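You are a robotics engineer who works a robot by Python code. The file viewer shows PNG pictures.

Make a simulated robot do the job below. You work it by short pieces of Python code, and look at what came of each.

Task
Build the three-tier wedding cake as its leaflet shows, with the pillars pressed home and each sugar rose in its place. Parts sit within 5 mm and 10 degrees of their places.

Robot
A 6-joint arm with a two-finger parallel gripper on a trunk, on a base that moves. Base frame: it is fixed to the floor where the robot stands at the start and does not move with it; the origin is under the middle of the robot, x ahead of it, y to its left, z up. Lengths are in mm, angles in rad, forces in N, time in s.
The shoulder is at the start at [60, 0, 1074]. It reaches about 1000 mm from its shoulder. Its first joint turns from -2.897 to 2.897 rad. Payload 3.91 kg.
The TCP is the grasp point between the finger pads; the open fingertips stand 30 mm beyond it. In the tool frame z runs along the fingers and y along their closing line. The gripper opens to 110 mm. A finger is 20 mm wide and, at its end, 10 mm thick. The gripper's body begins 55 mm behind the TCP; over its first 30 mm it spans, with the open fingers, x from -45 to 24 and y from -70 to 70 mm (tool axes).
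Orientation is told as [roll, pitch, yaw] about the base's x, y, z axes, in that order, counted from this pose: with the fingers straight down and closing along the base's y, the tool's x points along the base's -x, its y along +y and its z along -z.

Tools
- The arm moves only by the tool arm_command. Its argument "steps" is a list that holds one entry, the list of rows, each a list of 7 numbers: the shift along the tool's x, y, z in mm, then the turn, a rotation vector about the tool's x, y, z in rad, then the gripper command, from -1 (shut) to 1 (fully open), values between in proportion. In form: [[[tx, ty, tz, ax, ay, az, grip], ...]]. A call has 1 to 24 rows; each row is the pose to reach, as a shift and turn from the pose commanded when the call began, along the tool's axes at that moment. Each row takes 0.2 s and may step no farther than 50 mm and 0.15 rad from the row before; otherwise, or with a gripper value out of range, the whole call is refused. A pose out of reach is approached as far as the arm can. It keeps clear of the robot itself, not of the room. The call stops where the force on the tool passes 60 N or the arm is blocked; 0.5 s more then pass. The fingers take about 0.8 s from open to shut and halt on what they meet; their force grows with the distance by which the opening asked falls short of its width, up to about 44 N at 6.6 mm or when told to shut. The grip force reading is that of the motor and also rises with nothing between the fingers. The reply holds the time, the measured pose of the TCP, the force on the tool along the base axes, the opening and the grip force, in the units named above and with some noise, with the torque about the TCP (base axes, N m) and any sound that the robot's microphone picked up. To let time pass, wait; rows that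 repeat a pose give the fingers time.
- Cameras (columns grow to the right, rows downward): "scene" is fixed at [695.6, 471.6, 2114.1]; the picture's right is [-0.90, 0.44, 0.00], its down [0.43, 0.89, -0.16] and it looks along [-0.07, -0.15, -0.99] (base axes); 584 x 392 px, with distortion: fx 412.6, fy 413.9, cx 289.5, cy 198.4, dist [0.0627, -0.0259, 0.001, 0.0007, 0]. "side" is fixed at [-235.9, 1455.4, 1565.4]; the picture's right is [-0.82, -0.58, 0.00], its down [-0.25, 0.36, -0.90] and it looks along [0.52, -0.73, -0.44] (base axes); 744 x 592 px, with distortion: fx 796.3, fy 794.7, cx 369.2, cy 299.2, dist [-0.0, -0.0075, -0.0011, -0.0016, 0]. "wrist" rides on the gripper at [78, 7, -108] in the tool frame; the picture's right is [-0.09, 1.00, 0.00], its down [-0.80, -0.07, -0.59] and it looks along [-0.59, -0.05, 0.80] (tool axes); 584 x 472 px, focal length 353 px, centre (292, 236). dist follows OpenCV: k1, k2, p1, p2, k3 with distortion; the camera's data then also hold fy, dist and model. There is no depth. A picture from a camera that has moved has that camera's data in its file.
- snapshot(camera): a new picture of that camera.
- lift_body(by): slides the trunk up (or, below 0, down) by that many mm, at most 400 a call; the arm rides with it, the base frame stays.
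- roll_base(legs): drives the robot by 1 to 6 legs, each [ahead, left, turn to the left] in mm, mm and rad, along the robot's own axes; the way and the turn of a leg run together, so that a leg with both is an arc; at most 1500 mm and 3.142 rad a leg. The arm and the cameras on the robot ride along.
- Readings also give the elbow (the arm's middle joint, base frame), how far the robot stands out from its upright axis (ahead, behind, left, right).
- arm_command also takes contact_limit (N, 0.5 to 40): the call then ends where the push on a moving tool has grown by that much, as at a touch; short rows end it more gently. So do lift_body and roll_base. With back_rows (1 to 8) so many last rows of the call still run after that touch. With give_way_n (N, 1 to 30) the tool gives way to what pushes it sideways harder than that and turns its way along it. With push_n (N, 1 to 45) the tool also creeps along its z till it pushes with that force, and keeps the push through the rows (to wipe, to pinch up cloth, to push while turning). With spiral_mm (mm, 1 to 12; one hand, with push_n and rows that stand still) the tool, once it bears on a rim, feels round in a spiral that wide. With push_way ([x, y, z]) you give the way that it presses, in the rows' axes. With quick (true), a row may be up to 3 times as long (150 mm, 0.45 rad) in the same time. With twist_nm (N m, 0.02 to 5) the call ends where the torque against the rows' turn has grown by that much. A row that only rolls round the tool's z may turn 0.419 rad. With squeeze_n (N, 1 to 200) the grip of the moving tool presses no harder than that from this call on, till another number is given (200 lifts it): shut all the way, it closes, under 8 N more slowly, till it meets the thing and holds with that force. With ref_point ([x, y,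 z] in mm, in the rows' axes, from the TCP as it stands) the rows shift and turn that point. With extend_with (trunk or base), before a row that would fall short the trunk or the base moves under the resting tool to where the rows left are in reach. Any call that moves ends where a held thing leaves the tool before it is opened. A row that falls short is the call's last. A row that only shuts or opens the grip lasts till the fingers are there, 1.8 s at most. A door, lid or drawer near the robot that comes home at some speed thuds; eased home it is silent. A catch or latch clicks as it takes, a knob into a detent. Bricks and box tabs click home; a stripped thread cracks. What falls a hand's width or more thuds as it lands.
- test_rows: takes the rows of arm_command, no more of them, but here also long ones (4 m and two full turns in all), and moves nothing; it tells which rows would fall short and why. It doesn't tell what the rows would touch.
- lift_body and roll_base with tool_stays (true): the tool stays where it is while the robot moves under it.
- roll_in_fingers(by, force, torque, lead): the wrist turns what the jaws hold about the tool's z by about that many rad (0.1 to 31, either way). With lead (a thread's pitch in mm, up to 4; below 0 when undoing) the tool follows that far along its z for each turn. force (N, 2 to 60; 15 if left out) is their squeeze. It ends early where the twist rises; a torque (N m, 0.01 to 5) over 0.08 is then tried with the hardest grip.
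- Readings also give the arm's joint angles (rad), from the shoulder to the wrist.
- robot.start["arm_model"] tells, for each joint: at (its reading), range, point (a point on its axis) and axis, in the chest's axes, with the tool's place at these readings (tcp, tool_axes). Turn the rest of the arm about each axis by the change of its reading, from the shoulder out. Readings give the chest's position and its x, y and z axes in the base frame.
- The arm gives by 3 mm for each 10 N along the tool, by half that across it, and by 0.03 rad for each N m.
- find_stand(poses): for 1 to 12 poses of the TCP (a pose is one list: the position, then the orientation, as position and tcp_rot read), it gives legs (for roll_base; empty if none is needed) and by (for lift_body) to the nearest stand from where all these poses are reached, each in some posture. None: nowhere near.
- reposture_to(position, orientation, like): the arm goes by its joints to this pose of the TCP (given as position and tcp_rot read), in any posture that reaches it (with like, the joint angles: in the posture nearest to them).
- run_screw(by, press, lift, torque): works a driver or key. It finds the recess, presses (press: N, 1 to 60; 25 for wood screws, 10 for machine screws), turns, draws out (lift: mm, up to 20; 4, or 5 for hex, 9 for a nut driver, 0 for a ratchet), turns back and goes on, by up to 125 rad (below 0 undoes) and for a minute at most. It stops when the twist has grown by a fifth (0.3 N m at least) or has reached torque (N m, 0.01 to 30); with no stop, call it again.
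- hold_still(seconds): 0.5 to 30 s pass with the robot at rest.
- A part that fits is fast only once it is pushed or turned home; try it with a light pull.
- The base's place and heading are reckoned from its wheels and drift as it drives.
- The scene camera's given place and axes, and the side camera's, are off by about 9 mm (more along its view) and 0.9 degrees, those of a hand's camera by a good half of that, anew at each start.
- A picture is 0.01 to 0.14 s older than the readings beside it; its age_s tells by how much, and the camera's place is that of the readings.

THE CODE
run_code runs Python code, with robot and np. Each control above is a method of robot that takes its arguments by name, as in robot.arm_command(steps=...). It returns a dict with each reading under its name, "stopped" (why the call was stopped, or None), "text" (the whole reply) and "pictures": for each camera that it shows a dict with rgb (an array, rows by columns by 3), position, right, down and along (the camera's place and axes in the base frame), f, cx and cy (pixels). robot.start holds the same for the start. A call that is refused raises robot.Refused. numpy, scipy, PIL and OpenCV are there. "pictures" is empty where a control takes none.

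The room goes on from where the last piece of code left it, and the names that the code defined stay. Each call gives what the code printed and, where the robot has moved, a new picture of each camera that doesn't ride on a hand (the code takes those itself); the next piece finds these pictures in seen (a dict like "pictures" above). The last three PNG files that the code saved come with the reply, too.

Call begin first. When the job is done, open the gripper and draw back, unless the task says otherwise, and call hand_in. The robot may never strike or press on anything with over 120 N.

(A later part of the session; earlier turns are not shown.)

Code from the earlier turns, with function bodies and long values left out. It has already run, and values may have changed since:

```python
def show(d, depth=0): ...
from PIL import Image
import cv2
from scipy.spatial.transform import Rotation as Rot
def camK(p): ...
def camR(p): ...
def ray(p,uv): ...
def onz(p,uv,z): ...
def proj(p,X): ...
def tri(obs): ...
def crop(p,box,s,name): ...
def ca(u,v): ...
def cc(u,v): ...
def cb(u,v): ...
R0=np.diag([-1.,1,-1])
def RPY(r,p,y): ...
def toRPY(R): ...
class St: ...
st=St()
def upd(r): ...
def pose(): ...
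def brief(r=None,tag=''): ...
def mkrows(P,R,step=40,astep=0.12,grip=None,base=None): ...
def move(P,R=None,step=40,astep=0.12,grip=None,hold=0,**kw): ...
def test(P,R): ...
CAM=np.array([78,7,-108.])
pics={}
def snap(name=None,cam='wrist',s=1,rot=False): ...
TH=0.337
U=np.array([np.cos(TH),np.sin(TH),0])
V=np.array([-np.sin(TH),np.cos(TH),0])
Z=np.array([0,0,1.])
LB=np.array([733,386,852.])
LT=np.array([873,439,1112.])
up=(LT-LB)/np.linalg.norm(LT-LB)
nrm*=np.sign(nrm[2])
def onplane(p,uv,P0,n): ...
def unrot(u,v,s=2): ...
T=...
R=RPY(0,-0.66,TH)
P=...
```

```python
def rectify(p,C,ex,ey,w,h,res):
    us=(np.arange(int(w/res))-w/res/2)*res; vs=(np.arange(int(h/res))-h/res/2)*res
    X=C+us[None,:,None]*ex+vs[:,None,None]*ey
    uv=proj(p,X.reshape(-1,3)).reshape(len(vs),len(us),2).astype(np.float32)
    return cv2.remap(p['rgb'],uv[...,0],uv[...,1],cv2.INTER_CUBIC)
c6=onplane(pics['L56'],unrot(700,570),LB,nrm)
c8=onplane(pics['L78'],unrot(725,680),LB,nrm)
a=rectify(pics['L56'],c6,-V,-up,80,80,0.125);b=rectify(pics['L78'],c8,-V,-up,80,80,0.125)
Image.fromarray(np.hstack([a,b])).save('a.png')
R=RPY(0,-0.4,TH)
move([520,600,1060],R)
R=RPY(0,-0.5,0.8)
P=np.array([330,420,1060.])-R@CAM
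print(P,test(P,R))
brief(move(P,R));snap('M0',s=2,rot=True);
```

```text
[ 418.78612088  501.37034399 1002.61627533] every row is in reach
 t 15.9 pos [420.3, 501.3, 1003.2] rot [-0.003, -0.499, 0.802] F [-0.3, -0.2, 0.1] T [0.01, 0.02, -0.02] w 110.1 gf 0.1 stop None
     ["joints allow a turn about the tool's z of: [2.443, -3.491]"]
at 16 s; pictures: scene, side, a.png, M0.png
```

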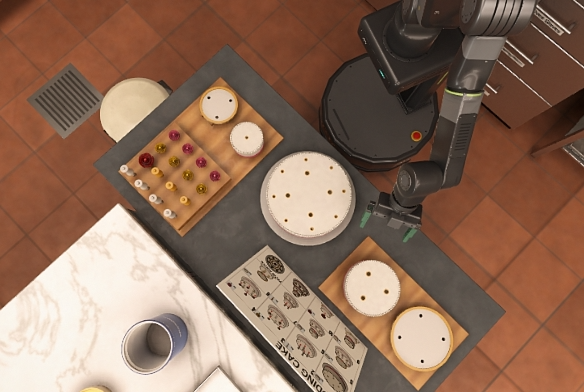

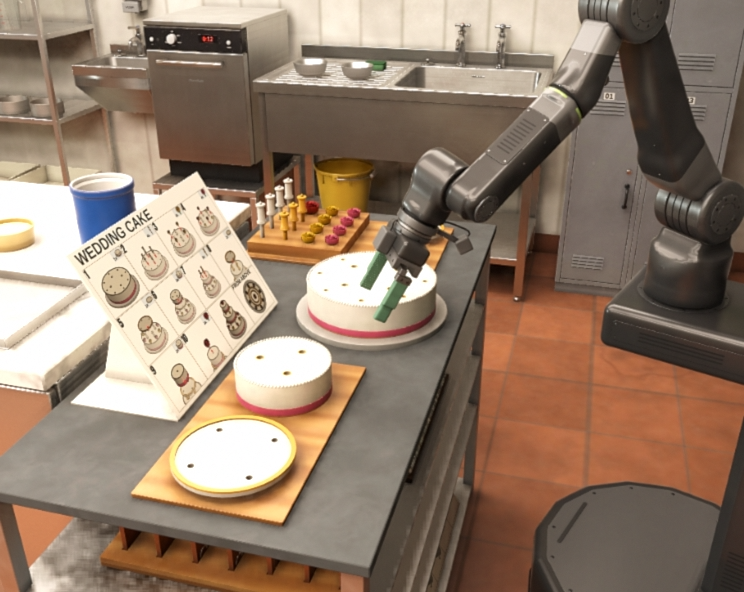

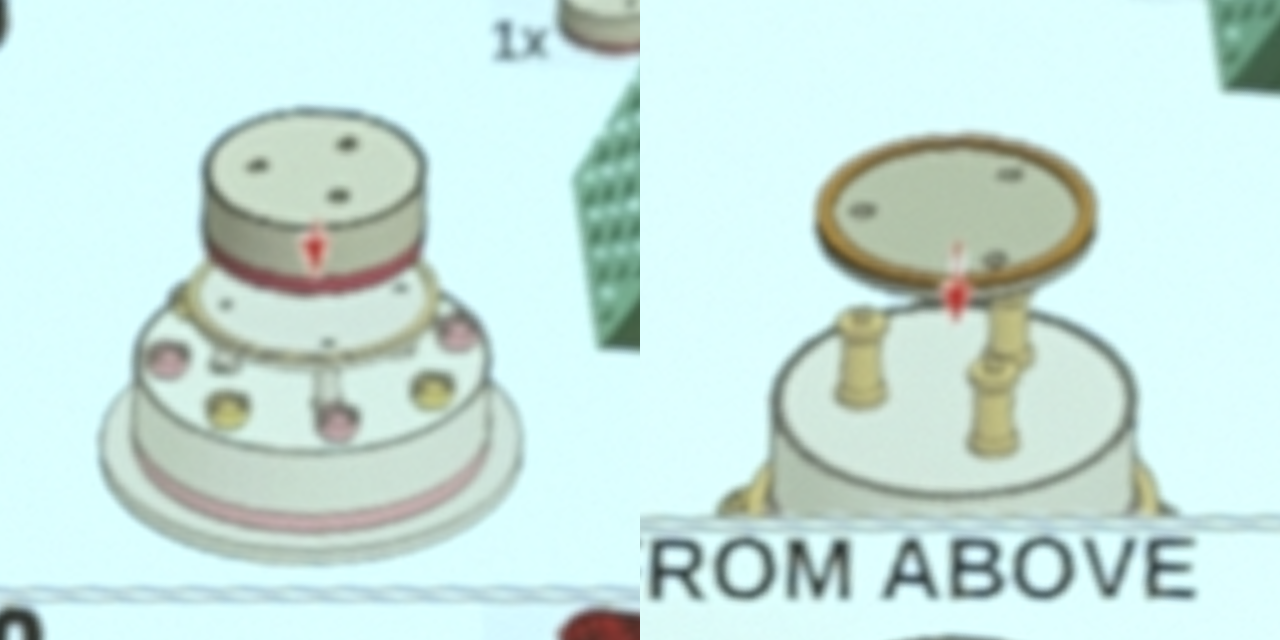

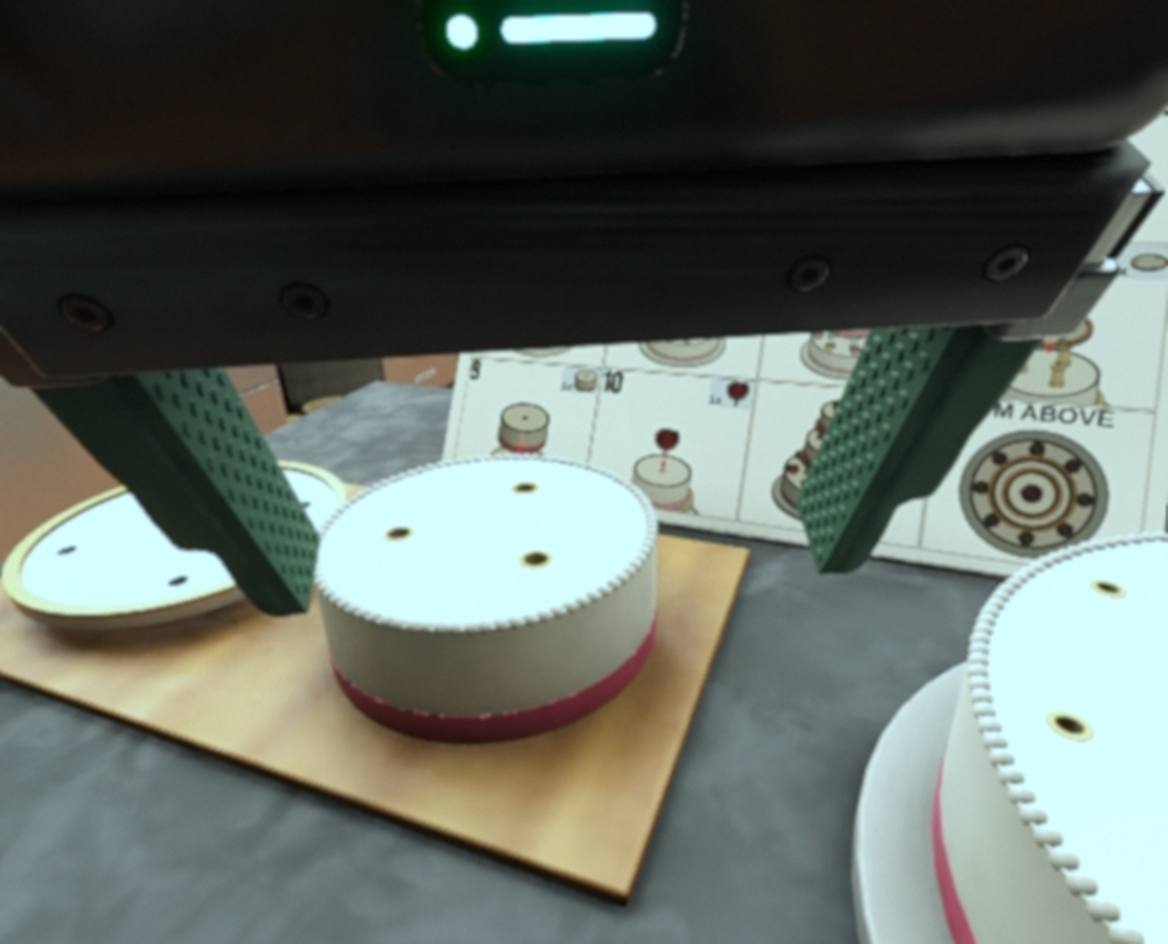

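```python
C0=np.array([557,308,926.])
move([470,420,1080],RPY(0,0,TH))
cal=[]
def lookpose(T,dist,yaw,pitch=0,roll=0,off=0.33):
    R=RPY(roll,pitch,yaw)
    d=R@np.array([-np.sin(off),-0.04,np.cos(off)])
    return np.array(T,float)-d*dist-R@CAM,R
views=[(250,TH,0,0),(230,TH+0.8,0,0),(230,TH+1.6,0.1,0),(300,TH+1.2,0.3,0),(220,TH+0.3,0.3,0.0),(240,TH,-0.3,0),(240,TH-0.4,0,0.3),(230,TH-0.9,0,0),(260,TH-1.6,0.1,0),(200,TH-1.2,0.15,0),(330,TH-0.3,0.15,0),(200,TH,0.0,0)]
for i,(d,y,p,r_) in enumerate(views):
    P,R=lookpose(C0,d,y,p,r_)
    tx=test(P,R)
    if 'every' not in tx: print(i,tx);continue
    move(P,R,hold=2);cal.append(snap());print(i,P.round(),st.r['position'],st.r['tcp_rot'])
m=np.vstack([np.hstack([c['rgb'][:300] for c in (cal+cal)[j*3:j*3+3]]) for j in range(4)])
Image.fromarray(m).save('a.png')
```

```text
0 [ 553.  310. 1055.] [552.8, 310.9, 1056.6] [-0.002, -0.001, 0.333]
1 [ 556.  312. 1036.] [555.8, 311.4, 1034.4] [0.005, -0.005, 1.136]
2 [ 550.  321. 1035.] [550.1, 320.2, 1034.7] [0.003, 0.103, 1.94]
3 [ 553.  342. 1100.] [553.7, 341.4, 1100.6] [-0.007, 0.298, 1.533]
4 [ 585.  331. 1020.] [583.8, 331.7, 1019.3] [0.001, 0.299, 0.637]
5 [ 523.  299. 1040.] [523.6, 297.9, 1040.7] [-0.005, -0.298, 0.341]
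6 [ 555.  275. 1041.] [554.6, 275.5, 1040.0] [0.304, 0.002, -0.065]
7 [ 561.  308. 1036.] [560.1, 309.5, 1036.1] [-0.004, -0.002, -0.566]
8 [ 563.  302. 1064.] [565.0, 300.0, 1062.8] [0.0, 0.104, -1.258]
9 [ 574.  290. 1004.] [573.0, 288.8, 1004.8] [0.0, 0.146, -0.864]
10 [ 559.  314. 1132.] [558.8, 316.7, 1131.6] [-0.003, 0.154, 0.037]
11 [ 569.  313. 1007.] [569.7, 312.7, 1007.4] [0.003, -0.003, 0.334]
at 39 s; pictures: scene, side, a.png
```

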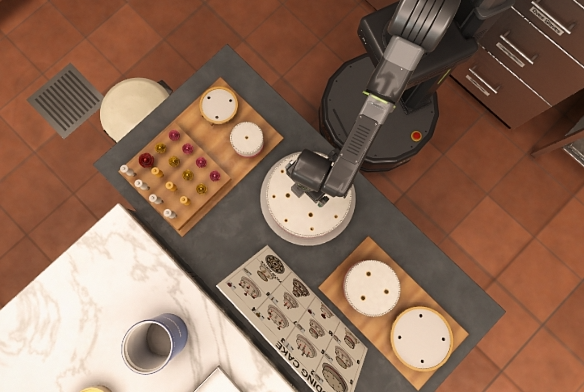

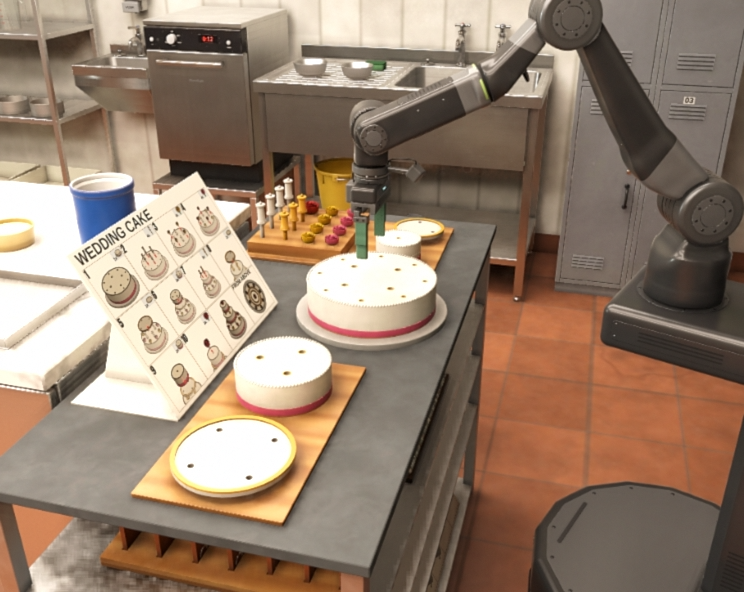

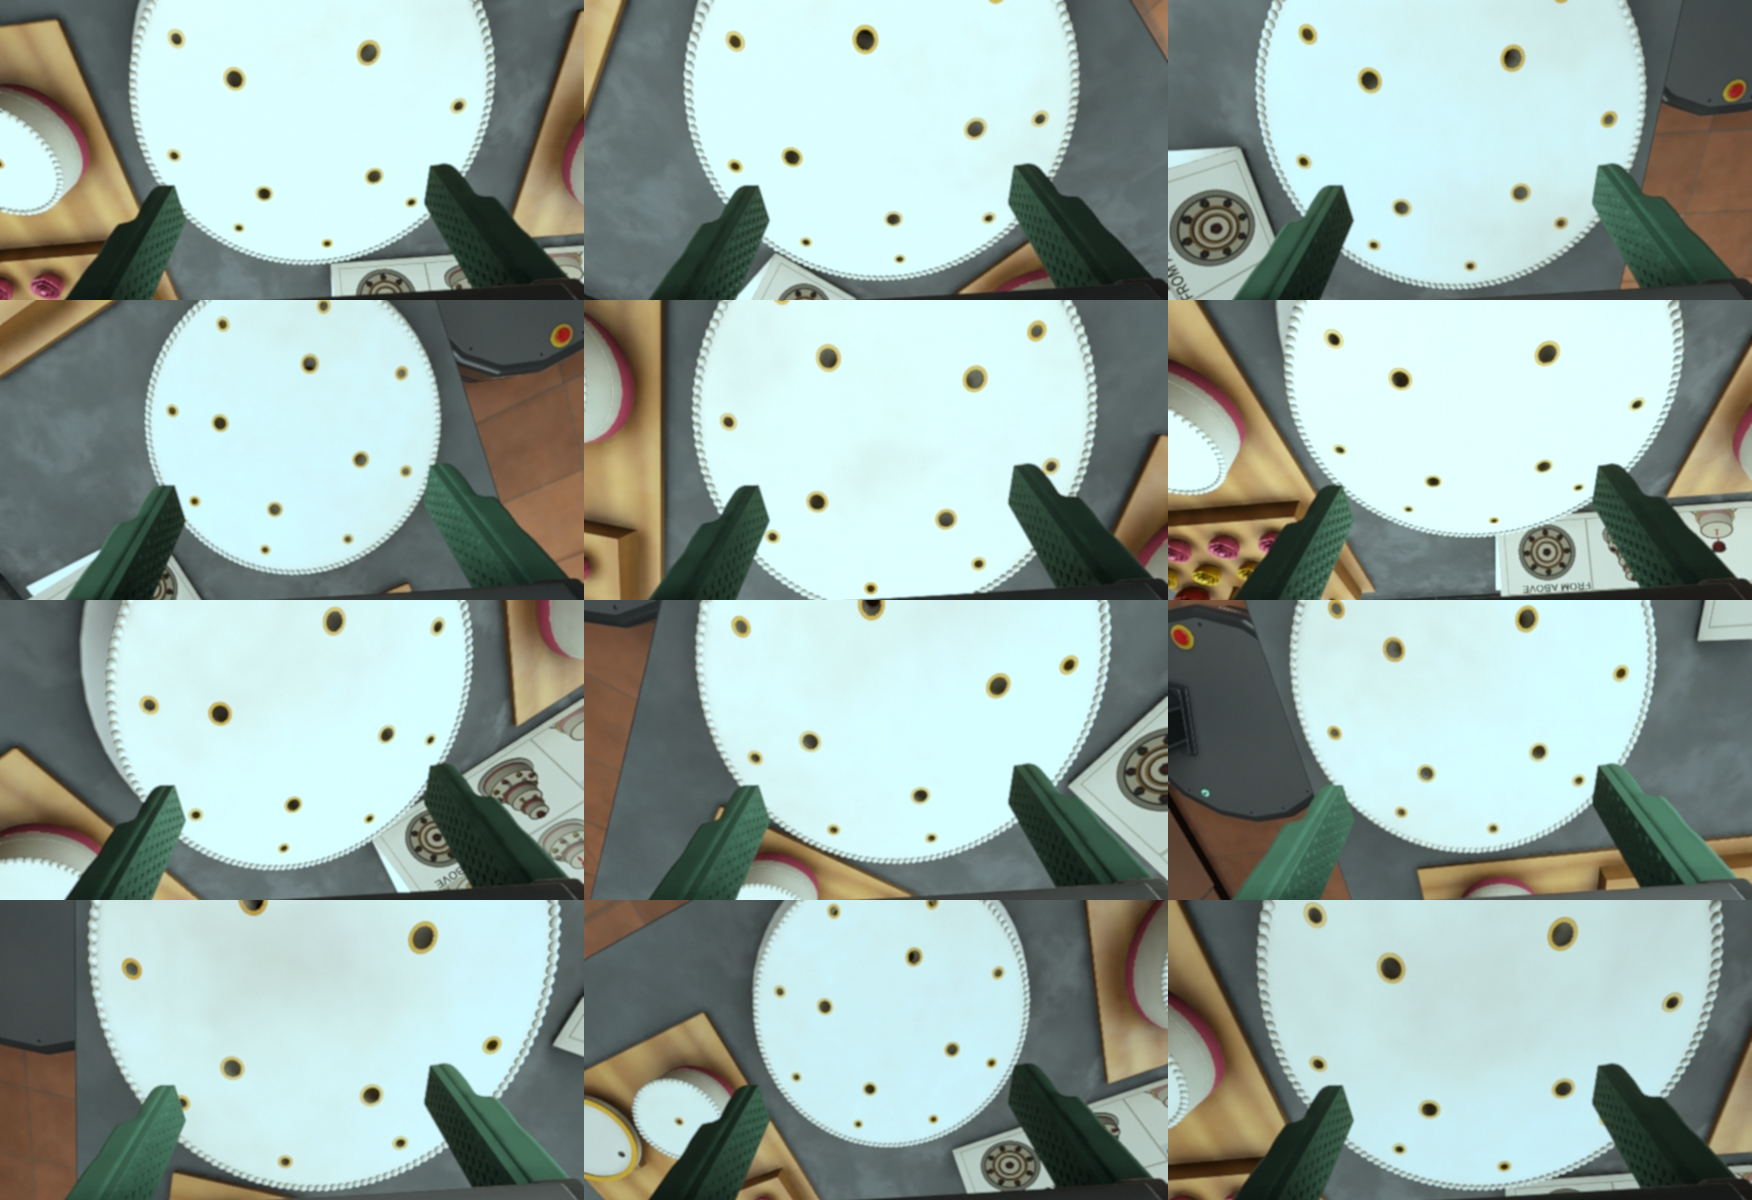

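```python
from scipy import ndimage as ndi
from scipy.optimize import least_squares
def blobs(p,thr=0.72,amin=12,amax=2500):
    im=p['rgb'].astype(float); B=im[...,2]
    bg=cv2.GaussianBlur(ndi.grey_closing(B,size=(45,45)),(0,0),3)
    m=(B<thr*bg)&(bg>150)
    lab,n=ndi.label(m); out=[]
    for i,sl in enumerate(ndi.find_objects(lab)):
        mm=ndi.binary_fill_holes(lab==i+1); a=mm.sum()
        if a<amin or a>amax: continue
        if sl[0].start<2 or sl[1].start<2 or sl[1].stop>im.shape[1]-2: continue
        ring=ndi.binary_dilation(mm,iterations=5)&~ndi.binary_dilation(mm,iterations=3)
        if np.percentile(B[ring],3)<0.85*np.median(B[ring]) or np.median(B[ring])<150: continue
        w=np.clip((np.median(B[ring])-B)/(0.45*np.median(B[ring])),0,1)*ndi.binary_dilation(mm,iterations=2)
        w[ndi.binary_erosion(mm)]=1
        cy,cx=ndi.center_of_mass(w); out.append((cx,cy,w.sum()))
    return out
X0=[C0+62*np.array([np.cos(a),np.sin(a),0]) for a in np.radians(68.5+90*np.arange(4))]+[C0+102*np.array([np.cos(a),np.sin(a),0]) for a in np.radians(68.5+45*np.arange(8))]
X0=np.array(X0)
obs=[]
for i,p in enumerate(cal):
    for (u,v,a) in blobs(p):
        X=onz(p,(u,v),926);d=np.linalg.norm(X0-X,axis=1);j=d.argmin()
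        if d[j]<20: obs.append((i,j,u,v,a))
print(len(obs))
def fix(p,c):
    q=dict(p);R=camR(p)
    q['position']=np.array(p['position'],float)+R.T@c[:3]
    R2=Rot.from_rotvec(c[3:6]).as_matrix()@R
    q['right'],q['down'],q['along']=R2
    if len(c)>6: q['f']=p['f']*(1+c[6])
    return q
def res(x,nf):
    c=x[:nf];X=x[nf:].reshape(-1,3);q=[fix(p,c) for p in cal]
    return np.concatenate([proj(q[i],X[j])[0]-(u,v) for i,j,u,v,a in obs])
for nf in (7,6):
    s=least_squares(res,np.r_[np.zeros(nf),X0.ravel()],args=(nf,),loss='soft_l1',x_scale='jac')
    print(s.x[:nf].round(4),'rms',np.sqrt(np.mean(s.fun**2)))
CC=s.x[:6];HX=s.x[6:].reshape(-1,3);print(HX.round(1))
e=s.fun.reshape(-1,2)
for i in range(len(cal)): print(i,e[[o[0]==i for o in obs]].mean(0).round(2),e[[o[0]==i for o in obs]].std(0).round(2))
c=HX[:4].mean(0);print(c,np.linalg.norm((HX-c)[:,:2],axis=1).round(1),np.degrees(np.arctan2((HX-c)[:,1],(HX-c)[:,0])).round(1))
```

```text
117
[-6.0149e+00 -2.5555e+00 -9.4060e-01  5.8000e-03 -7.0000e-03 -2.8000e-03
  7.3000e-03] rms 7.046585150614234
[-6.0031e+00 -2.5366e+00 -7.9000e-01  7.5000e-03 -7.0000e-03 -2.6000e-03] rms 7.053258348621575
[[585.2 377.5 919.3]
 [506.2 341.7 919. ]
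 [541.7 262.5 918.7]
 [620.8 298.1 919.2]
 [600.2 416.1 918.6]
 [521.7 412.9 919.6]
 [467.7 357.  916.7]
 [469.3 277.7 916.6]
 [526.8 202.1 901.9]
 [604.7 227.1 920.3]
 [658.3 283.7 920. ]
 [656.2 361.6 920.2]]
0 [-2.4  0.4] [8.39 6.19]
1 [0.82 0.23] [0.55 0.27]
2 [-0.92  0.91] [0.36 0.38]
3 [-0.23 -0.24] [0.25 0.33]
4 [ 0.19 -1.31] [0.24 0.22]
5 [-1.87 -4.14] [10.29  9.16]
6 [-2.32  6.39] [ 9.97 14.55]
7 [-0.15  0.8 ] [0.44 0.7 ]
8 [1.27 1.14] [0.51 4.  ]
9 [-0.51  1.28] [0.37 0.51]
10 [-1.58  0.49] [5.45 0.57]
11 [-4.31 -2.68] [11.47  5.48]
[563.49564832 319.93637956 919.05922175] [ 61.5  61.3  61.5  61.4 102.9 102.  102.7 103.2 123.4 101.5 101.5 101.6] [  69.3  159.2 -110.7  -20.8   69.1  114.2  158.9 -155.8 -107.3  -66.1
  -20.9   24.2]
at 39 s; pictures: none, as the robot has not moved
```

```python
BL=[blobs(p) for p in cal]
c=HX[:4].mean(0)
X0=np.array([c+61.4*np.array([np.cos(a),np.sin(a),0]) for a in np.radians(69.2+90*np.arange(4))]+[c+102*np.array([np.cos(a),np.sin(a),0]) for a in np.radians(69.2+45*np.arange(8))])
obs=[]
for i,p in enumerate(cal):
    uv=proj(fix(p,CC),X0)
    for (u,v,a) in BL[i]:
        d=np.linalg.norm(uv-(u,v),axis=1);j=d.argmin()
        if d[j]<5: obs.append((i,j,u,v,a))
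print(len(obs))
for nf in (7,6):
    s=least_squares(res,np.r_[np.zeros(nf),X0.ravel()],args=(nf,),loss='soft_l1',x_scale='jac')
    print(s.x[:nf].round(4),'rms',np.sqrt(np.mean(s.fun**2)))
CC=s.x[:6];HX=s.x[6:].reshape(-1,3);print(HX.round(1))
e=s.fun.reshape(-1,2)
for i in range(len(cal)): print(i,e[[o[0]==i for o in obs]].mean(0).round(2),e[[o[0]==i for o in obs]].std(0).round(2))
c=HX[:4].mean(0);print(c,np.linalg.norm((HX-c)[:,:2],axis=1).round(1),np.degrees(np.arctan2((HX-c)[:,1],(HX-c)[:,0])).round(1))
for p in cal:
    P,R=p['tcp'];print((R.T@(p['position']-P)).round(1),Rot.from_matrix(camR(p)@R).as_rotvec().round(4),p['age_s'])
```

```text
113
[-6.4892e+00 -2.4574e+00 -1.9636e+00  6.3000e-03 -9.0000e-03 -2.0000e-03
  8.1000e-03] rms 0.7467895181265697
[-6.5089e+00 -2.4402e+00 -1.8497e+00  8.3000e-03 -9.2000e-03 -1.6000e-03] rms 0.7482385949733156
[[585.2 377.8 919.2]
 [505.9 341.7 918.8]
 [541.7 262.2 918.5]
 [621.1 298.2 919.2]
 [600.1 416.7 918.7]
 [521.3 413.4 919.5]
 [467.1 357.  916.7]
 [469.  277.4 916.6]
 [526.8 224.8 920.7]
 [605.4 226.8 919.4]
 [658.8 283.7 920.1]
 [656.5 362.  920.2]]
0 [0.16 0.4 ] [0.09 0.22]
1 [0.87 0.23] [0.56 0.29]
2 [-0.85  0.93] [0.37 0.4 ]
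3 [-0.34 -0.24] [0.29 0.35]
4 [ 0.22 -1.33] [0.24 0.21]
5 [-0.05 -0.26] [0.25 0.37]
6 [-0.41 -0.92] [0.43 0.4 ]
7 [-0.03  0.72] [0.43 0.69]
8 [ 1.36 -0.29] [0.41 0.29]
9 [-0.31  1.27] [0.44 0.55]
10 [0.09 0.52] [0.21 0.45]
11 [-0.17 -0.76] [0.29 0.33]
[563.47356606 319.98469067 918.94765662] [ 61.8  61.6  61.7  61.7 103.4 102.4 103.2 103.6 102.  102.2 101.9 102.1] [  69.4  159.3 -110.7  -20.7   69.2  114.3  159.  -155.7 -111.1  -65.8
  -20.8   24.3]
[  76.5    4.2 -108.6] [ 0.4833  0.5256 -1.5981] 0.036
[  78.4    3.9 -109.9] [ 0.4828  0.5269 -1.5952] 0.028
[  80.     6.4 -108.9] [ 0.4808  0.5302 -1.5934] 0.019
[  78.2    5.2 -108.7] [ 0.4814  0.5247 -1.5962] 0.03
[  75.9    5.3 -109.8] [ 0.4795  0.5279 -1.5966] 0.02
[  76.2    5.9 -108.9] [ 0.4815  0.5272 -1.5967] 0.029
[  74.1    5.3 -108.3] [ 0.4825  0.5254 -1.5956] 0.021
[  75.3    6.8 -110.2] [ 0.4824  0.5272 -1.595 ] 0.014
[  76.6    6.9 -110.3] [ 0.4795  0.5281 -1.599 ] 0.037
[  76.5    7.9 -109.8] [ 0.4806  0.5265 -1.5977] 0.03
[  76.3    5.  -109.5] [ 0.4805  0.5275 -1.5964] 0.021
[  76.2    4.7 -109.3] [ 0.4821  0.5261 -1.6007] 0.015
at 39 s; pictures: none, as the robot has not moved
```

```python
for k in range(5):
    r=upd(robot.hold_still(seconds=0.5));p=snap()
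    print(r['position'],r['tcp_rot'],r['joint angles'],r['chest position'],p['position'],p['along'],r['robot x, y, heading'])
Rc0=Rot.from_rotvec([0.4815,0.527,-1.5967]).as_matrix()
def fromtcp(p,c):
    P,R=p['tcp'];q=dict(p);q['position']=P+R@(np.array([76.6,5.6,-109.3])+c[:3])
    q['right'],q['down'],q['along']=Rot.from_rotvec(c[3:6]).as_matrix()@Rc0@R.T
    return q
def res2(x,nf):
    c=x[:nf];X=x[nf:].reshape(-1,3);q=[fromtcp(p,c) for p in cal]
    return np.concatenate([proj(q[i],X[j])[0]-(u,v) for i,j,u,v,a in obs])
s2=least_squares(res2,np.r_[np.zeros(6),X0.ravel()],args=(6,),loss='soft_l1',x_scale='jac')
print(s2.x[:6].round(4),'rms',np.sqrt(np.mean(s2.fun**2)));print(s2.x[6:].reshape(-1,3).round(1))
```

```text
[569.7, 312.9, 1007.5] [0.004, -0.001, 0.331] [-0.658, 0.824, 0.0, 1.157, 0.003, 1.157, 0.323] [1.5, 0.7, 1074.1] [ 496.   292.1 1116.6] [ 0.578   0.1461 -0.8028] [-1.4, -1.1, -0.001]
[569.7, 312.9, 1007.5] [0.004, 0.001, 0.331] [-0.658, 0.824, 0.0, 1.157, 0.003, 1.157, 0.323] [1.5, 0.7, 1074.1] [ 496.1  292.1 1116.7] [ 0.5779  0.146  -0.8029] [-1.4, -1.1, -0.001]
[569.7, 312.8, 1007.5] [0.004, 0.001, 0.331] [-0.658, 0.824, 0.0, 1.157, 0.003, 1.157, 0.323] [1.5, 0.7, 1074.1] [ 496.1  292.1 1116.7] [ 0.5779  0.146  -0.8029] [-1.4, -1.1, -0.001]
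[569.7, 312.9, 1007.5] [0.004, 0.001, 0.331] [-0.658, 0.824, 0.0, 1.157, 0.003, 1.157, 0.323] [1.5, 0.7, 1074.1] [ 496.1  292.1 1116.7] [ 0.5779  0.146  -0.8029] [-1.4, -1.1, -0.001]
[569.7, 312.8, 1007.5] [0.004, 0.001, 0.331] [-0.658, 0.824, 0.0, 1.157, 0.003, 1.157, 0.323] [1.5, 0.7, 1074.1] [ 496.1  292.1 1116.7] [ 0.5779  0.146  -0.8029] [-1.4, -1.1, -0.001]
[ 4.8456 -3.935  -2.7743  0.0062 -0.0089  0.0118] rms 0.6567217491372118
[[582.9 379.9 919. ]
 [503.  342.7 918.6]
 [540.3 262.7 918.7]
 [620.3 300.  919.2]
 [597.4 419.4 918.2]
 [517.8 415.6 918.7]
 [464.3 356.9 918.5]
 [467.6 277.4 918.4]
 [526.2 224.1 918.9]
 [605.4 227.5 919.4]
 [658.8 285.9 919.7]
 [655.4 364.9 919.8]]
at 42 s; pictures: scene, side
```

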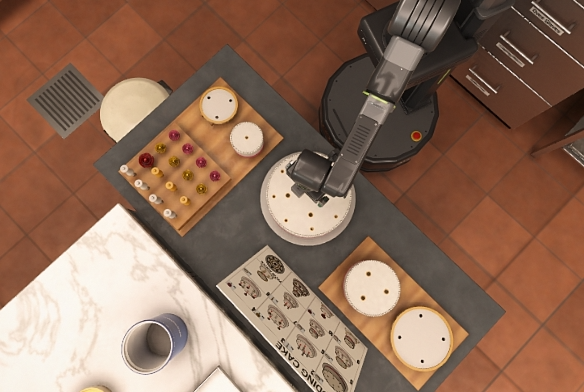

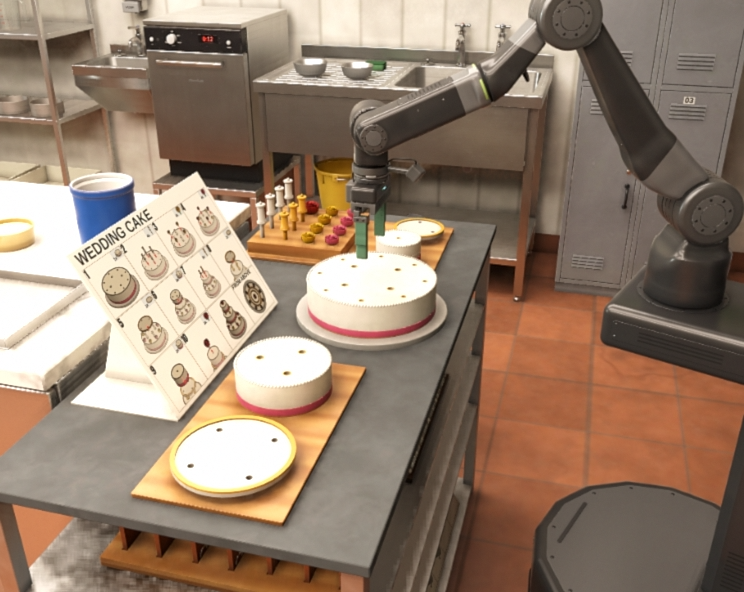

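```python
CT=s2.x[:6].copy();HX=s2.x[6:].reshape(-1,3).copy()
def wsnap(name=None,s=2,rot=True,settle=True):
    if settle: upd(robot.hold_still(seconds=0.5))
    p=snap(name,s=s,rot=rot);q=fromtcp(p,CT)
    if name: pics[name]=q
    return q
pics['M0']=fromtcp(pics['M0'],CT)
move([520,450,1060],RPY(0,0,TH))
MT=np.array([510,620,905.])
mid=[]
for d,y,p in [(250,TH+0.6,0),(260,TH-0.4,0),(260,TH+1.4,0)]:
    P,R=lookpose(MT,d,y,p);print(P.round(),test(P,R));move(P,R);mid.append(wsnap())
Image.fromarray(np.hstack([c['rgb'][:300] for c in mid])).save('a.png')
R=RPY(0,-0.85,0.95)
P=430*U+330*V+Z*1000
print(test(P,R));move(P,R)
P[2]=905
print(test(P,R));brief(move(P,R,step=25));wsnap('M1');
```

```text
[ 506.  619. 1034.] every row is in reach
[ 504.  624. 1043.] every row is in reach
[ 508.  613. 1043.] every row is in reach
would fall short: row 3 (row 3: the arm can't take that pose from this posture; short by 65.0 mm and 0.279 rad; another posture of the arm reaches the last pose; with extend_with the robot looks for a place from which the rows are in reach)
would fall short: row 1 (row 1: the arm can't take that pose from this posture; short by 122.0 mm and 0.279 rad; another posture of the arm reaches the last pose; with extend_with the robot looks for a place from which the rows are in reach)
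 t 55.4 pos [348.2, 491.3, 1009.1] rot [-0.08, -0.644, 1.196] F [-0.5, 0.3, 0.0] T [-0.03, 0.02, 0.01] w 110.1 gf 0.0 stop None
     ["out of reach, approached as far as the arm can: row 1 (row 1: the arm can't take that pose from this posture; short by 22.0 mm and 0.052 rad)", "joints allow a turn about the tool's z of: [2.443, -5.061]"]
at 56 s; pictures: scene, side, a.png, M1.png
```

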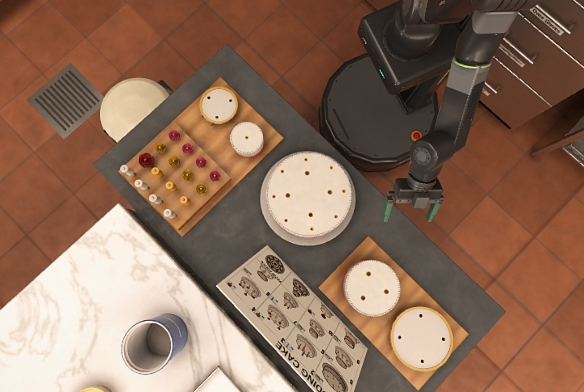

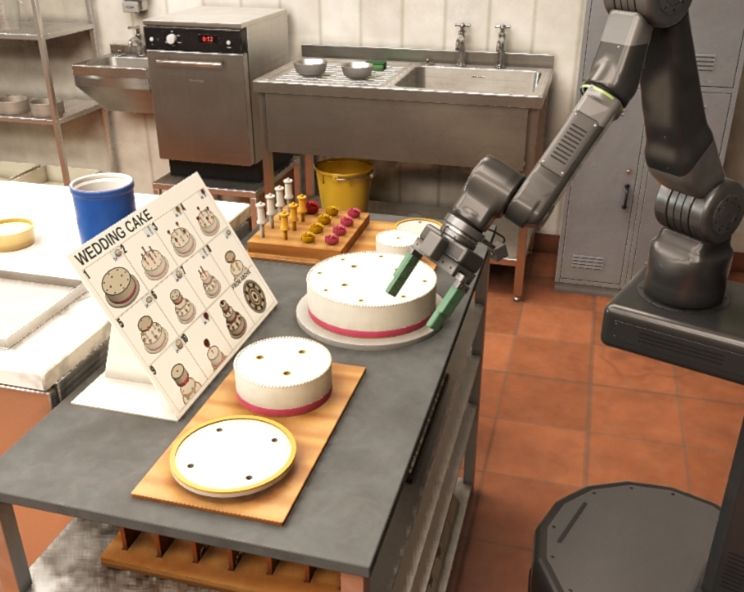

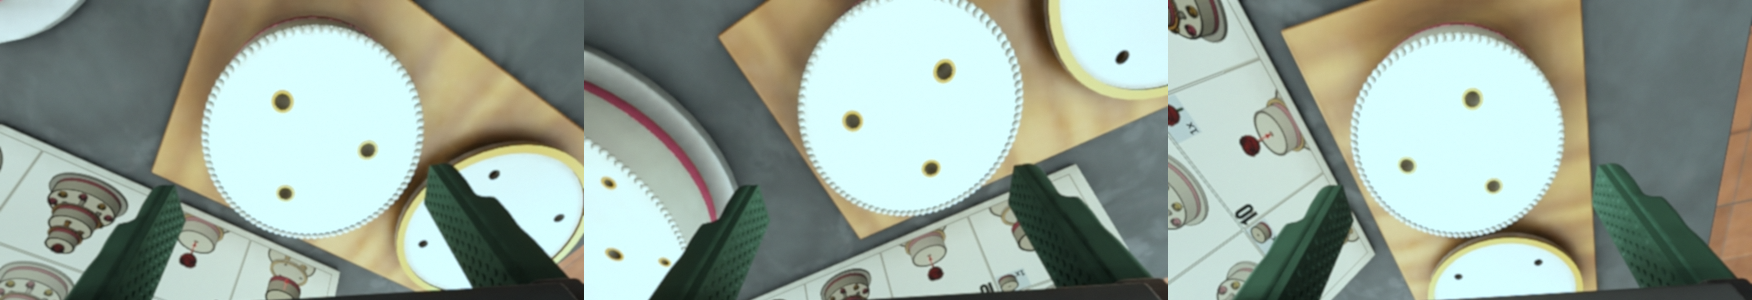

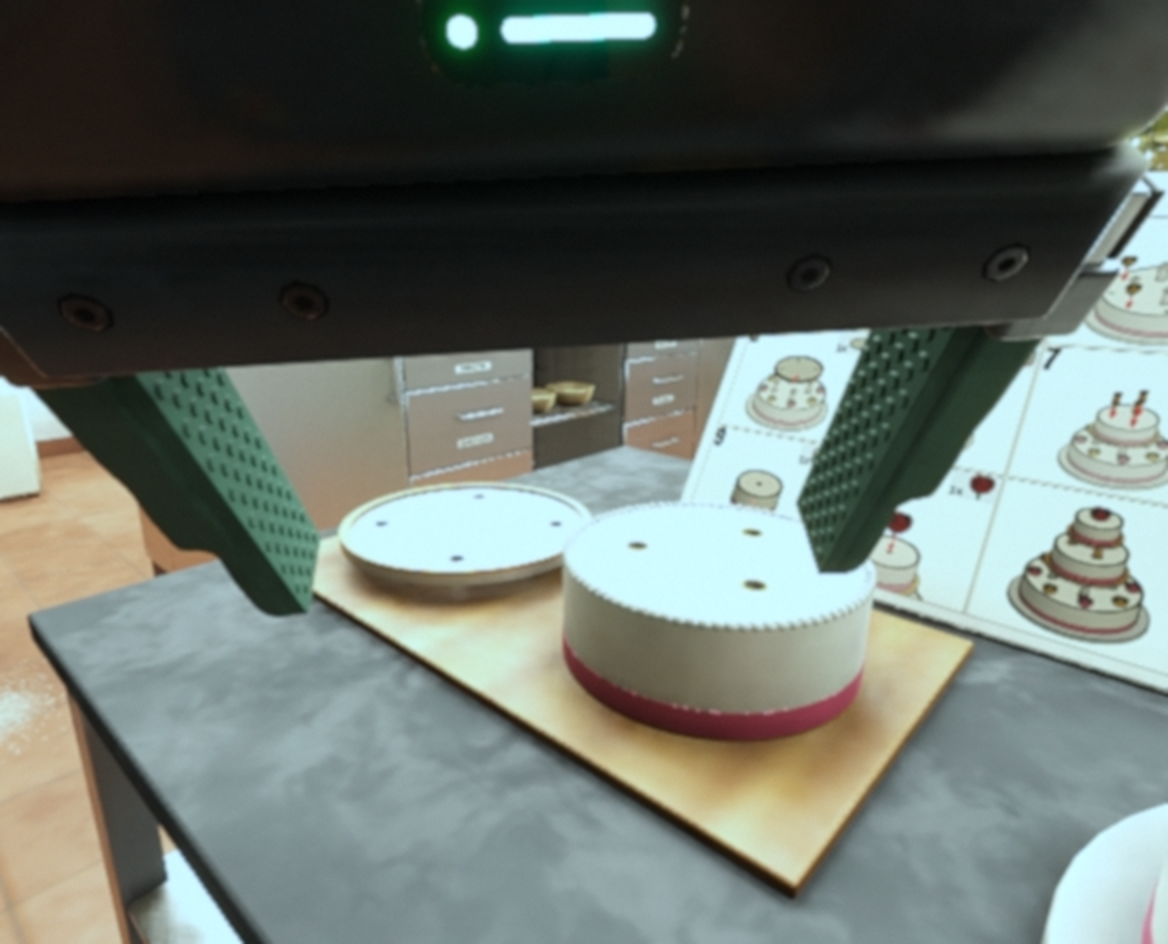

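```python
def matchtri(ps,guess,tol=15,**kw):
    out=[]
    bl=[blobs(p,**kw) for p in ps]
    for g in guess:
        o=[]
        for p,b in zip(ps,bl):
            if not b: continue
            Xs=np.array([onz(p,bb[:2],g[2]) for bb in b]);d=np.linalg.norm(Xs-g,axis=1)
            if d.min()<tol:o.append((p,np.array(b[d.argmin()][:2])))
        if len(o)>1:
            X,e=tri(o);out.append(X);print(X.round(1),len(o),np.abs(e).max())
        else: out.append(None);print('none',len(o))
    return out
g=[onz(mid[0],b[:2],903) for b in blobs(mid[0])];print(np.round(g))
MH=matchtri(mid+[pics['M0'],pics['M1']],g[:])
M0,M1=pics['M0'],pics['M1']
print('board corner',tri([(M0,unrot(627,897)),(M1,unrot(795,890)),(mid[1],(719-584,36)),(mid[2],(1282-1168,32))]))
print('board corner far',tri([(M0,unrot(750,548)),(M1,unrot(973,643)),(mid[1],(860-584,239)),(mid[0],(152,172))]))
def topview(p,C,z,w=260,res=0.4):
    return rectify(p,np.array([C[0],C[1],z]),-V,-U,w,w,res)
```

```text
[[507. 603. 903.]
 [482. 669. 903.]
 [420. 747. 903.]
 [552. 657. 903.]
 [395. 821. 903.]
 [493. 773. 903.]]
[504.8 601.8 906.5] 5 1.4
[480.8 666.8 906.3] 5 1.8
[416.5 768.5 877.1] 2 0.5
[549.1 655.1 906.7] 5 1.5
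none 1
[497.3 801.1 871.4] 3 2.0
board corner (array([492.95457277, 527.63344316, 864.72004639]), [array([-17.4,  81.6]), array([-26.7,  61.9]), array([42.9, 66.2]), array([219.1, -68.6])])
board corner far (array([651.14719094, 581.32138263, 850.6085649 ]), [array([0.1, 0.1]), array([ 0.7, -0.1]), array([0.5, 0.8]), array([-0.7, -1.2])])
at 56 s; pictures: none, as the robot has not moved
```

```python
MC=np.mean([MH[0],MH[1],MH[3]],axis=0);print(MC,[np.linalg.norm(MH[i]-MC).round(1) for i in (0,1,3)],[np.degrees(np.arctan2(*(MH[i]-MC)[[1,0]])).round(1) for i in (0,1,3)])
print('board corner',tri([(M0,unrot(627,897)),(M1,unrot(795,890)),(mid[1],(719-584,36))]))
def circ(C,r,z,n=90): 
    a=np.linspace(0,2*np.pi,n);return np.c_[C[0]+r*np.cos(a),C[1]+r*np.sin(a),np.full(n,z)]
def overlay(p,curves,name=None,s=3,box=None,rot=True):
    im=cv2.resize(p['rgb'],None,fx=s,fy=s,interpolation=cv2.INTER_CUBIC).copy()
    cols=[(255,0,0),(0,0,255),(0,200,0),(255,0,255),(255,140,0),(0,200,200)]
    for k,c in enumerate(curves):
        uv=(proj(p,c)+.5)*s-.5
        for u,v in uv:
            if abs(u)<1e4 and abs(v)<1e4: cv2.circle(im,(int(round(u)),int(round(v))),1,cols[k%6],-1)
    if box: im=im[box[1]*s:box[3]*s,box[0]*s:box[2]*s]
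    if rot: im=im[::-1,::-1]
    if name: Image.fromarray(np.ascontiguousarray(im)).save(name)
    return im
overlay(M1,[circ(MC,80,906.5),circ(MC,80,850.5)],'a.png',s=4,box=(130,80,430,250))
overlay(mid[0],[circ(MC,80,906.5),circ(MC,80,850.5)],'b.png',s=4,box=(180,0,460,260));
```

```text
[511.57871135 641.21589827 906.49083525] [np.float64(40.0), np.float64(40.0), np.float64(40.0)] [np.float64(-99.8), np.float64(140.2), np.float64(20.2)]
board corner (array([445.24973103, 505.33962357, 848.26277968]), [array([-0.5,  0.9]), array([ 0.9, -0.6]), array([-0.2,  0.2])])
at 56 s; pictures: a.png, b.png
```

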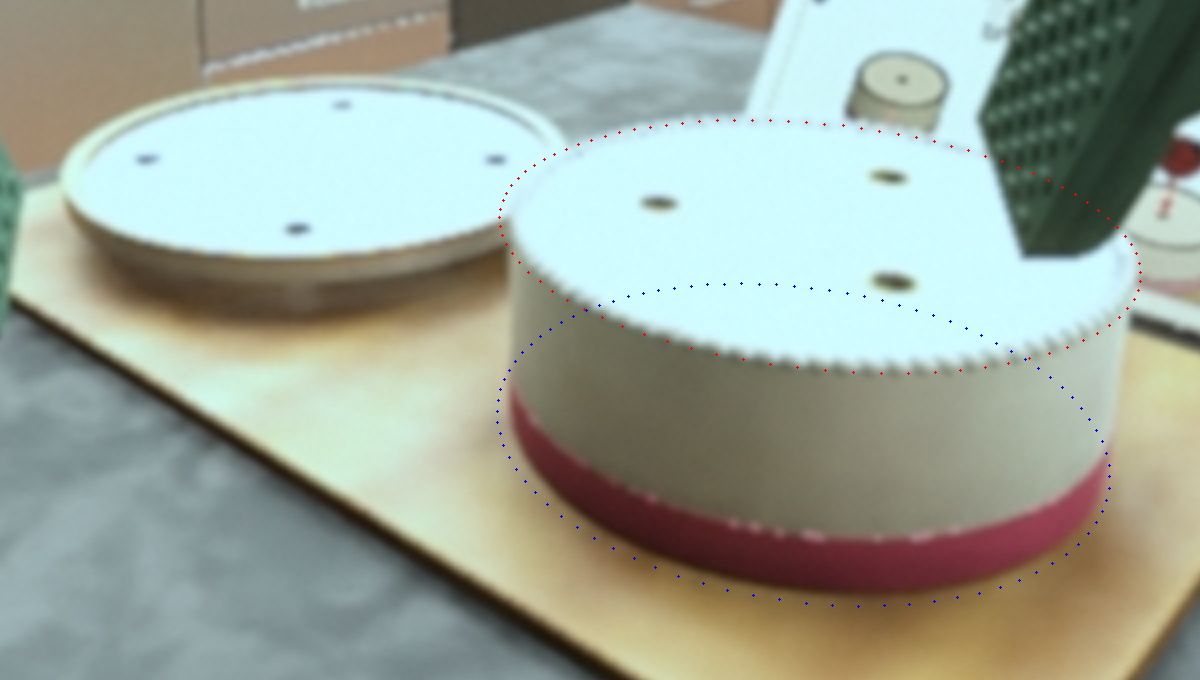

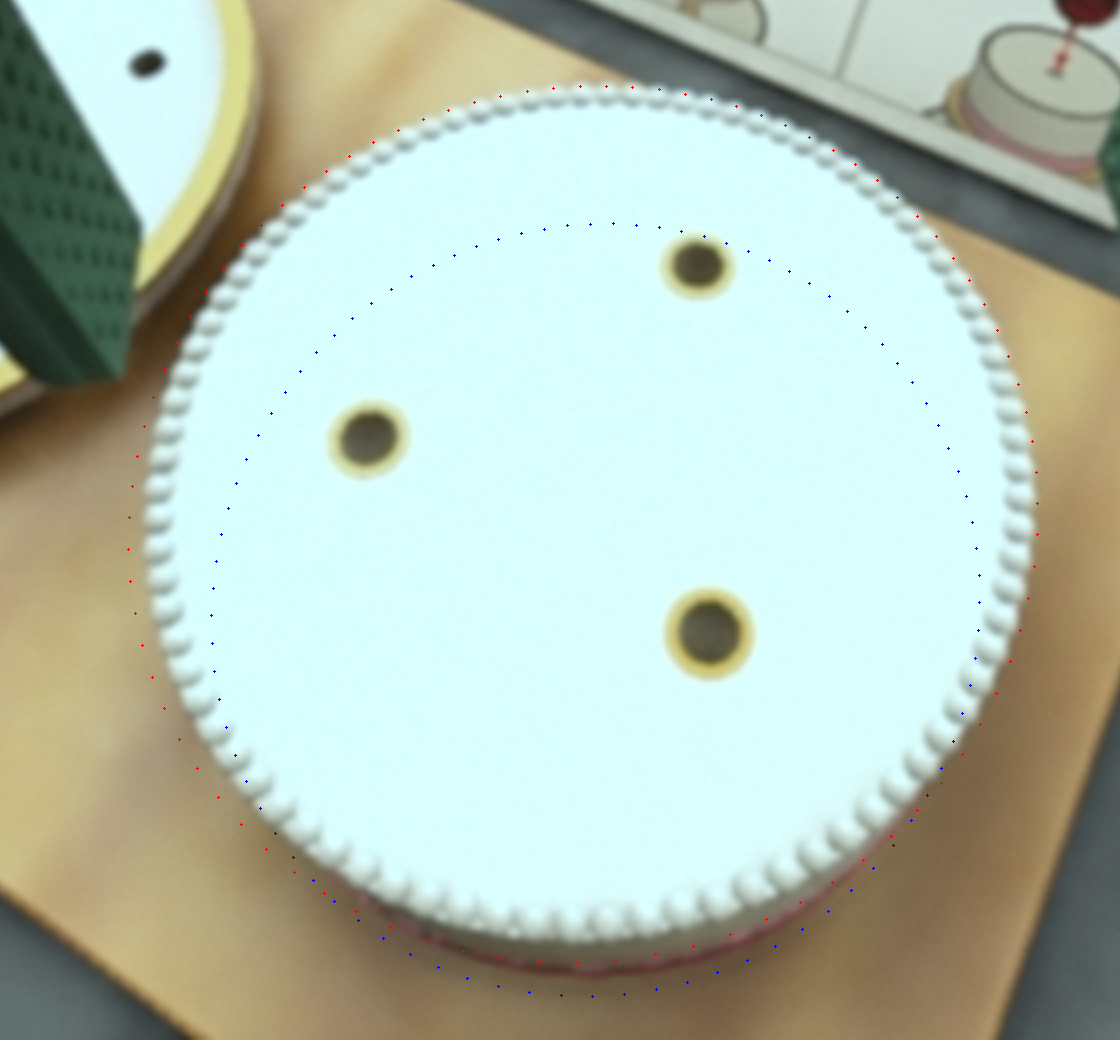

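```python
def uvz(X): X=np.array(X,float);return np.array([X@U,X@V,X[2]]).round(1)
for z in (840,845):
    print(z,[uvz(onz(M1,unrot(*q),z)) for q in [(35,617),(140,765),(250,940),(300,535),(625,447)]],[uvz(onz(mid[2],q,z)) for q in [(1749-1168,10),(1712-1168,230)]])
    c9=fromtcp(cal[9],CT);c8=fromtcp(cal[8],CT)
    print([uvz(onz(c9,q,z)) for q in [(76,5),(76,290)]],[uvz(onz(c8,q,z)) for q in [(1243-1168,2),(1312-1168,205)]])
print('cake',uvz(HX[:4].mean(0)),'mid',uvz(MC),'board',uvz([445.2,505.3,848]),uvz([651.1,581.3,850.6]))
def go(P,R=None,**kw):
    if R is None: R=pose()[1]
    t=test(P,R)
    if 'every' not in t: raise RuntimeError(t)
    return move(P,R,**kw)
brief(go([450,420,1100],RPY(0,0,0.8)))
brief(go([480,100,1120],RPY(0,0,TH)))
```

```text
840 [array([458.1, 752.1, 840. ]), array([459.4, 564.4, 840. ]), array([457.2, 449.5, 840. ]), array([631.4, 770.4, 840. ]), array([1041.5,  776.9,  840. ])] [array([461.4, 408.5, 840. ]), array([452.9, 622.4, 840. ])]
[array([462.4, 121.9, 840. ]), array([ 465.2, -132.5,  840. ])] [array([458.7, 198.9, 840. ]), array([457.7,  15.2, 840. ])]
845 [array([456.7, 740.2, 845. ]), array([458., 557., 845.]), array([455.8, 444.8, 845. ]), array([625.8, 758.1, 845. ]), array([1026. ,  764.4,  845. ])] [array([464.7, 407.3, 845. ]), array([456.3, 617.8, 845. ])]
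[array([465. , 122.3, 845. ]), array([ 467.8, -127.7,  845. ])] [array([461.3, 198.4, 845. ]), array([460.3,  17.4, 845. ])]
cake [636.3 117.6 918.9] mid [694.8 436.  906.5] board [587.2 329.7 848. ] [806.7 333.3 850.6]
 t 58.0 pos [449.3, 417.8, 1103.0] rot [-0.001, -0.001, 0.806] F [0.2, -0.2, 0.0] T [0.0, -0.02, 0.0] w 110.1 gf 0.0 stop None
     ["joints allow a turn about the tool's z of: [2.793, -3.142]"]
 t 60.5 pos [482.7, 100.9, 1118.2] rot [-0.001, 0.0, 0.339] F [0.1, 0.4, 0.9] T [0.0, 0.02, 0.02] w 110.1 gf 0.0 stop None
     ["joints allow a turn about the tool's z of: [2.967, -2.967]"]
at 61 s; pictures: scene, side
```

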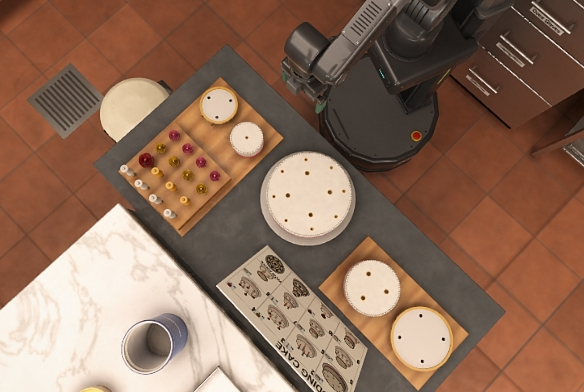

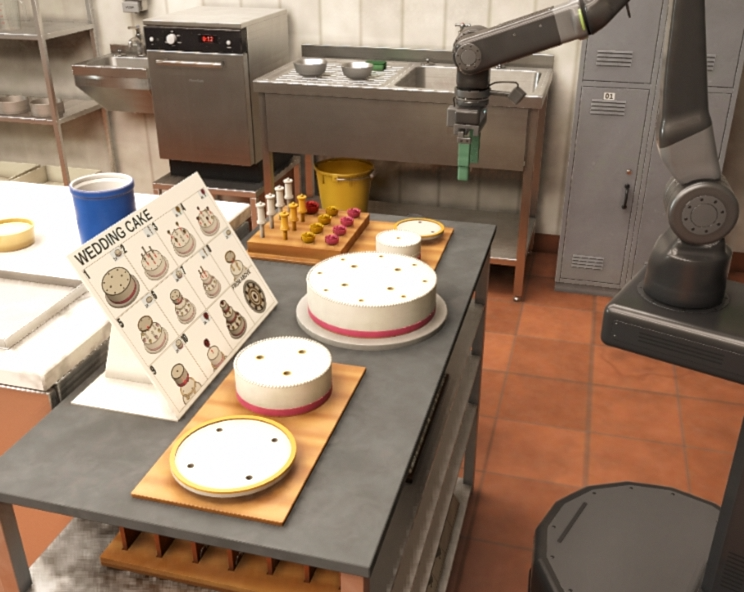

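```python
r=upd(robot.roll_base(legs=[[0,0,TH],[140,-190,0]]));brief(r);print(r['robot x, y, heading'],r['stands out'])
r=upd(robot.lift_body(by=45));brief(r);print(r['chest position'],r['trunk travel left (down, up)'])
def W(u,v,z): return U*u+V*v+Z*z
rack=[]
RC=W(870,-215,900)
for d,y,p in [(300,TH,0),(280,TH+0.9,0),(280,TH-0.9,0),(260,TH,-0.45)]:
    P,R=lookpose(RC,d,y,p);print(uvz(P));go(P,R);rack.append(wsnap())
def mont(ps,name,s=1.5,h=300,cols=2):
    ims=[cv2.resize(c['rgb'][:h],None,fx=s,fy=s,interpolation=cv2.INTER_CUBIC) for c in ps]
    while len(ims)%cols: ims.append(ims[0]*0)
    Image.fromarray(np.vstack([np.hstack(ims[i:i+cols]) for i in range(0,len(ims),cols)])).save(name)
mont(rack,'a.png')
```

```text
t 63.7 pos [612.5, 129.4, 1116.8] rot [0.002, 0.001, 0.68] F [0.1, -0.1, 0.2] T [0.02, 0.0, -0.03] w 110.1 gf 0.1 stop None
[193.2, -129.3, 0.342] [531.0, 280.0, 280.0, 280.0]
 t 64.8 pos [611.4, 129.0, 1161.8] rot [0.002, 0.003, 0.68] F [-0.3, 0.2, 0.4] T [-0.01, -0.01, -0.02] w 110.1 gf 0.0 stop None
[193.0, -128.5, 1118.4] [-534.0, 6.0]
[ 850.8 -210.  1075.8]
[ 858.8 -222.4 1056.9]
[ 865.4 -202.4 1056.9]
[ 804.4 -211.6 1021.5]
at 77 s; pictures: scene, side, a.png
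```

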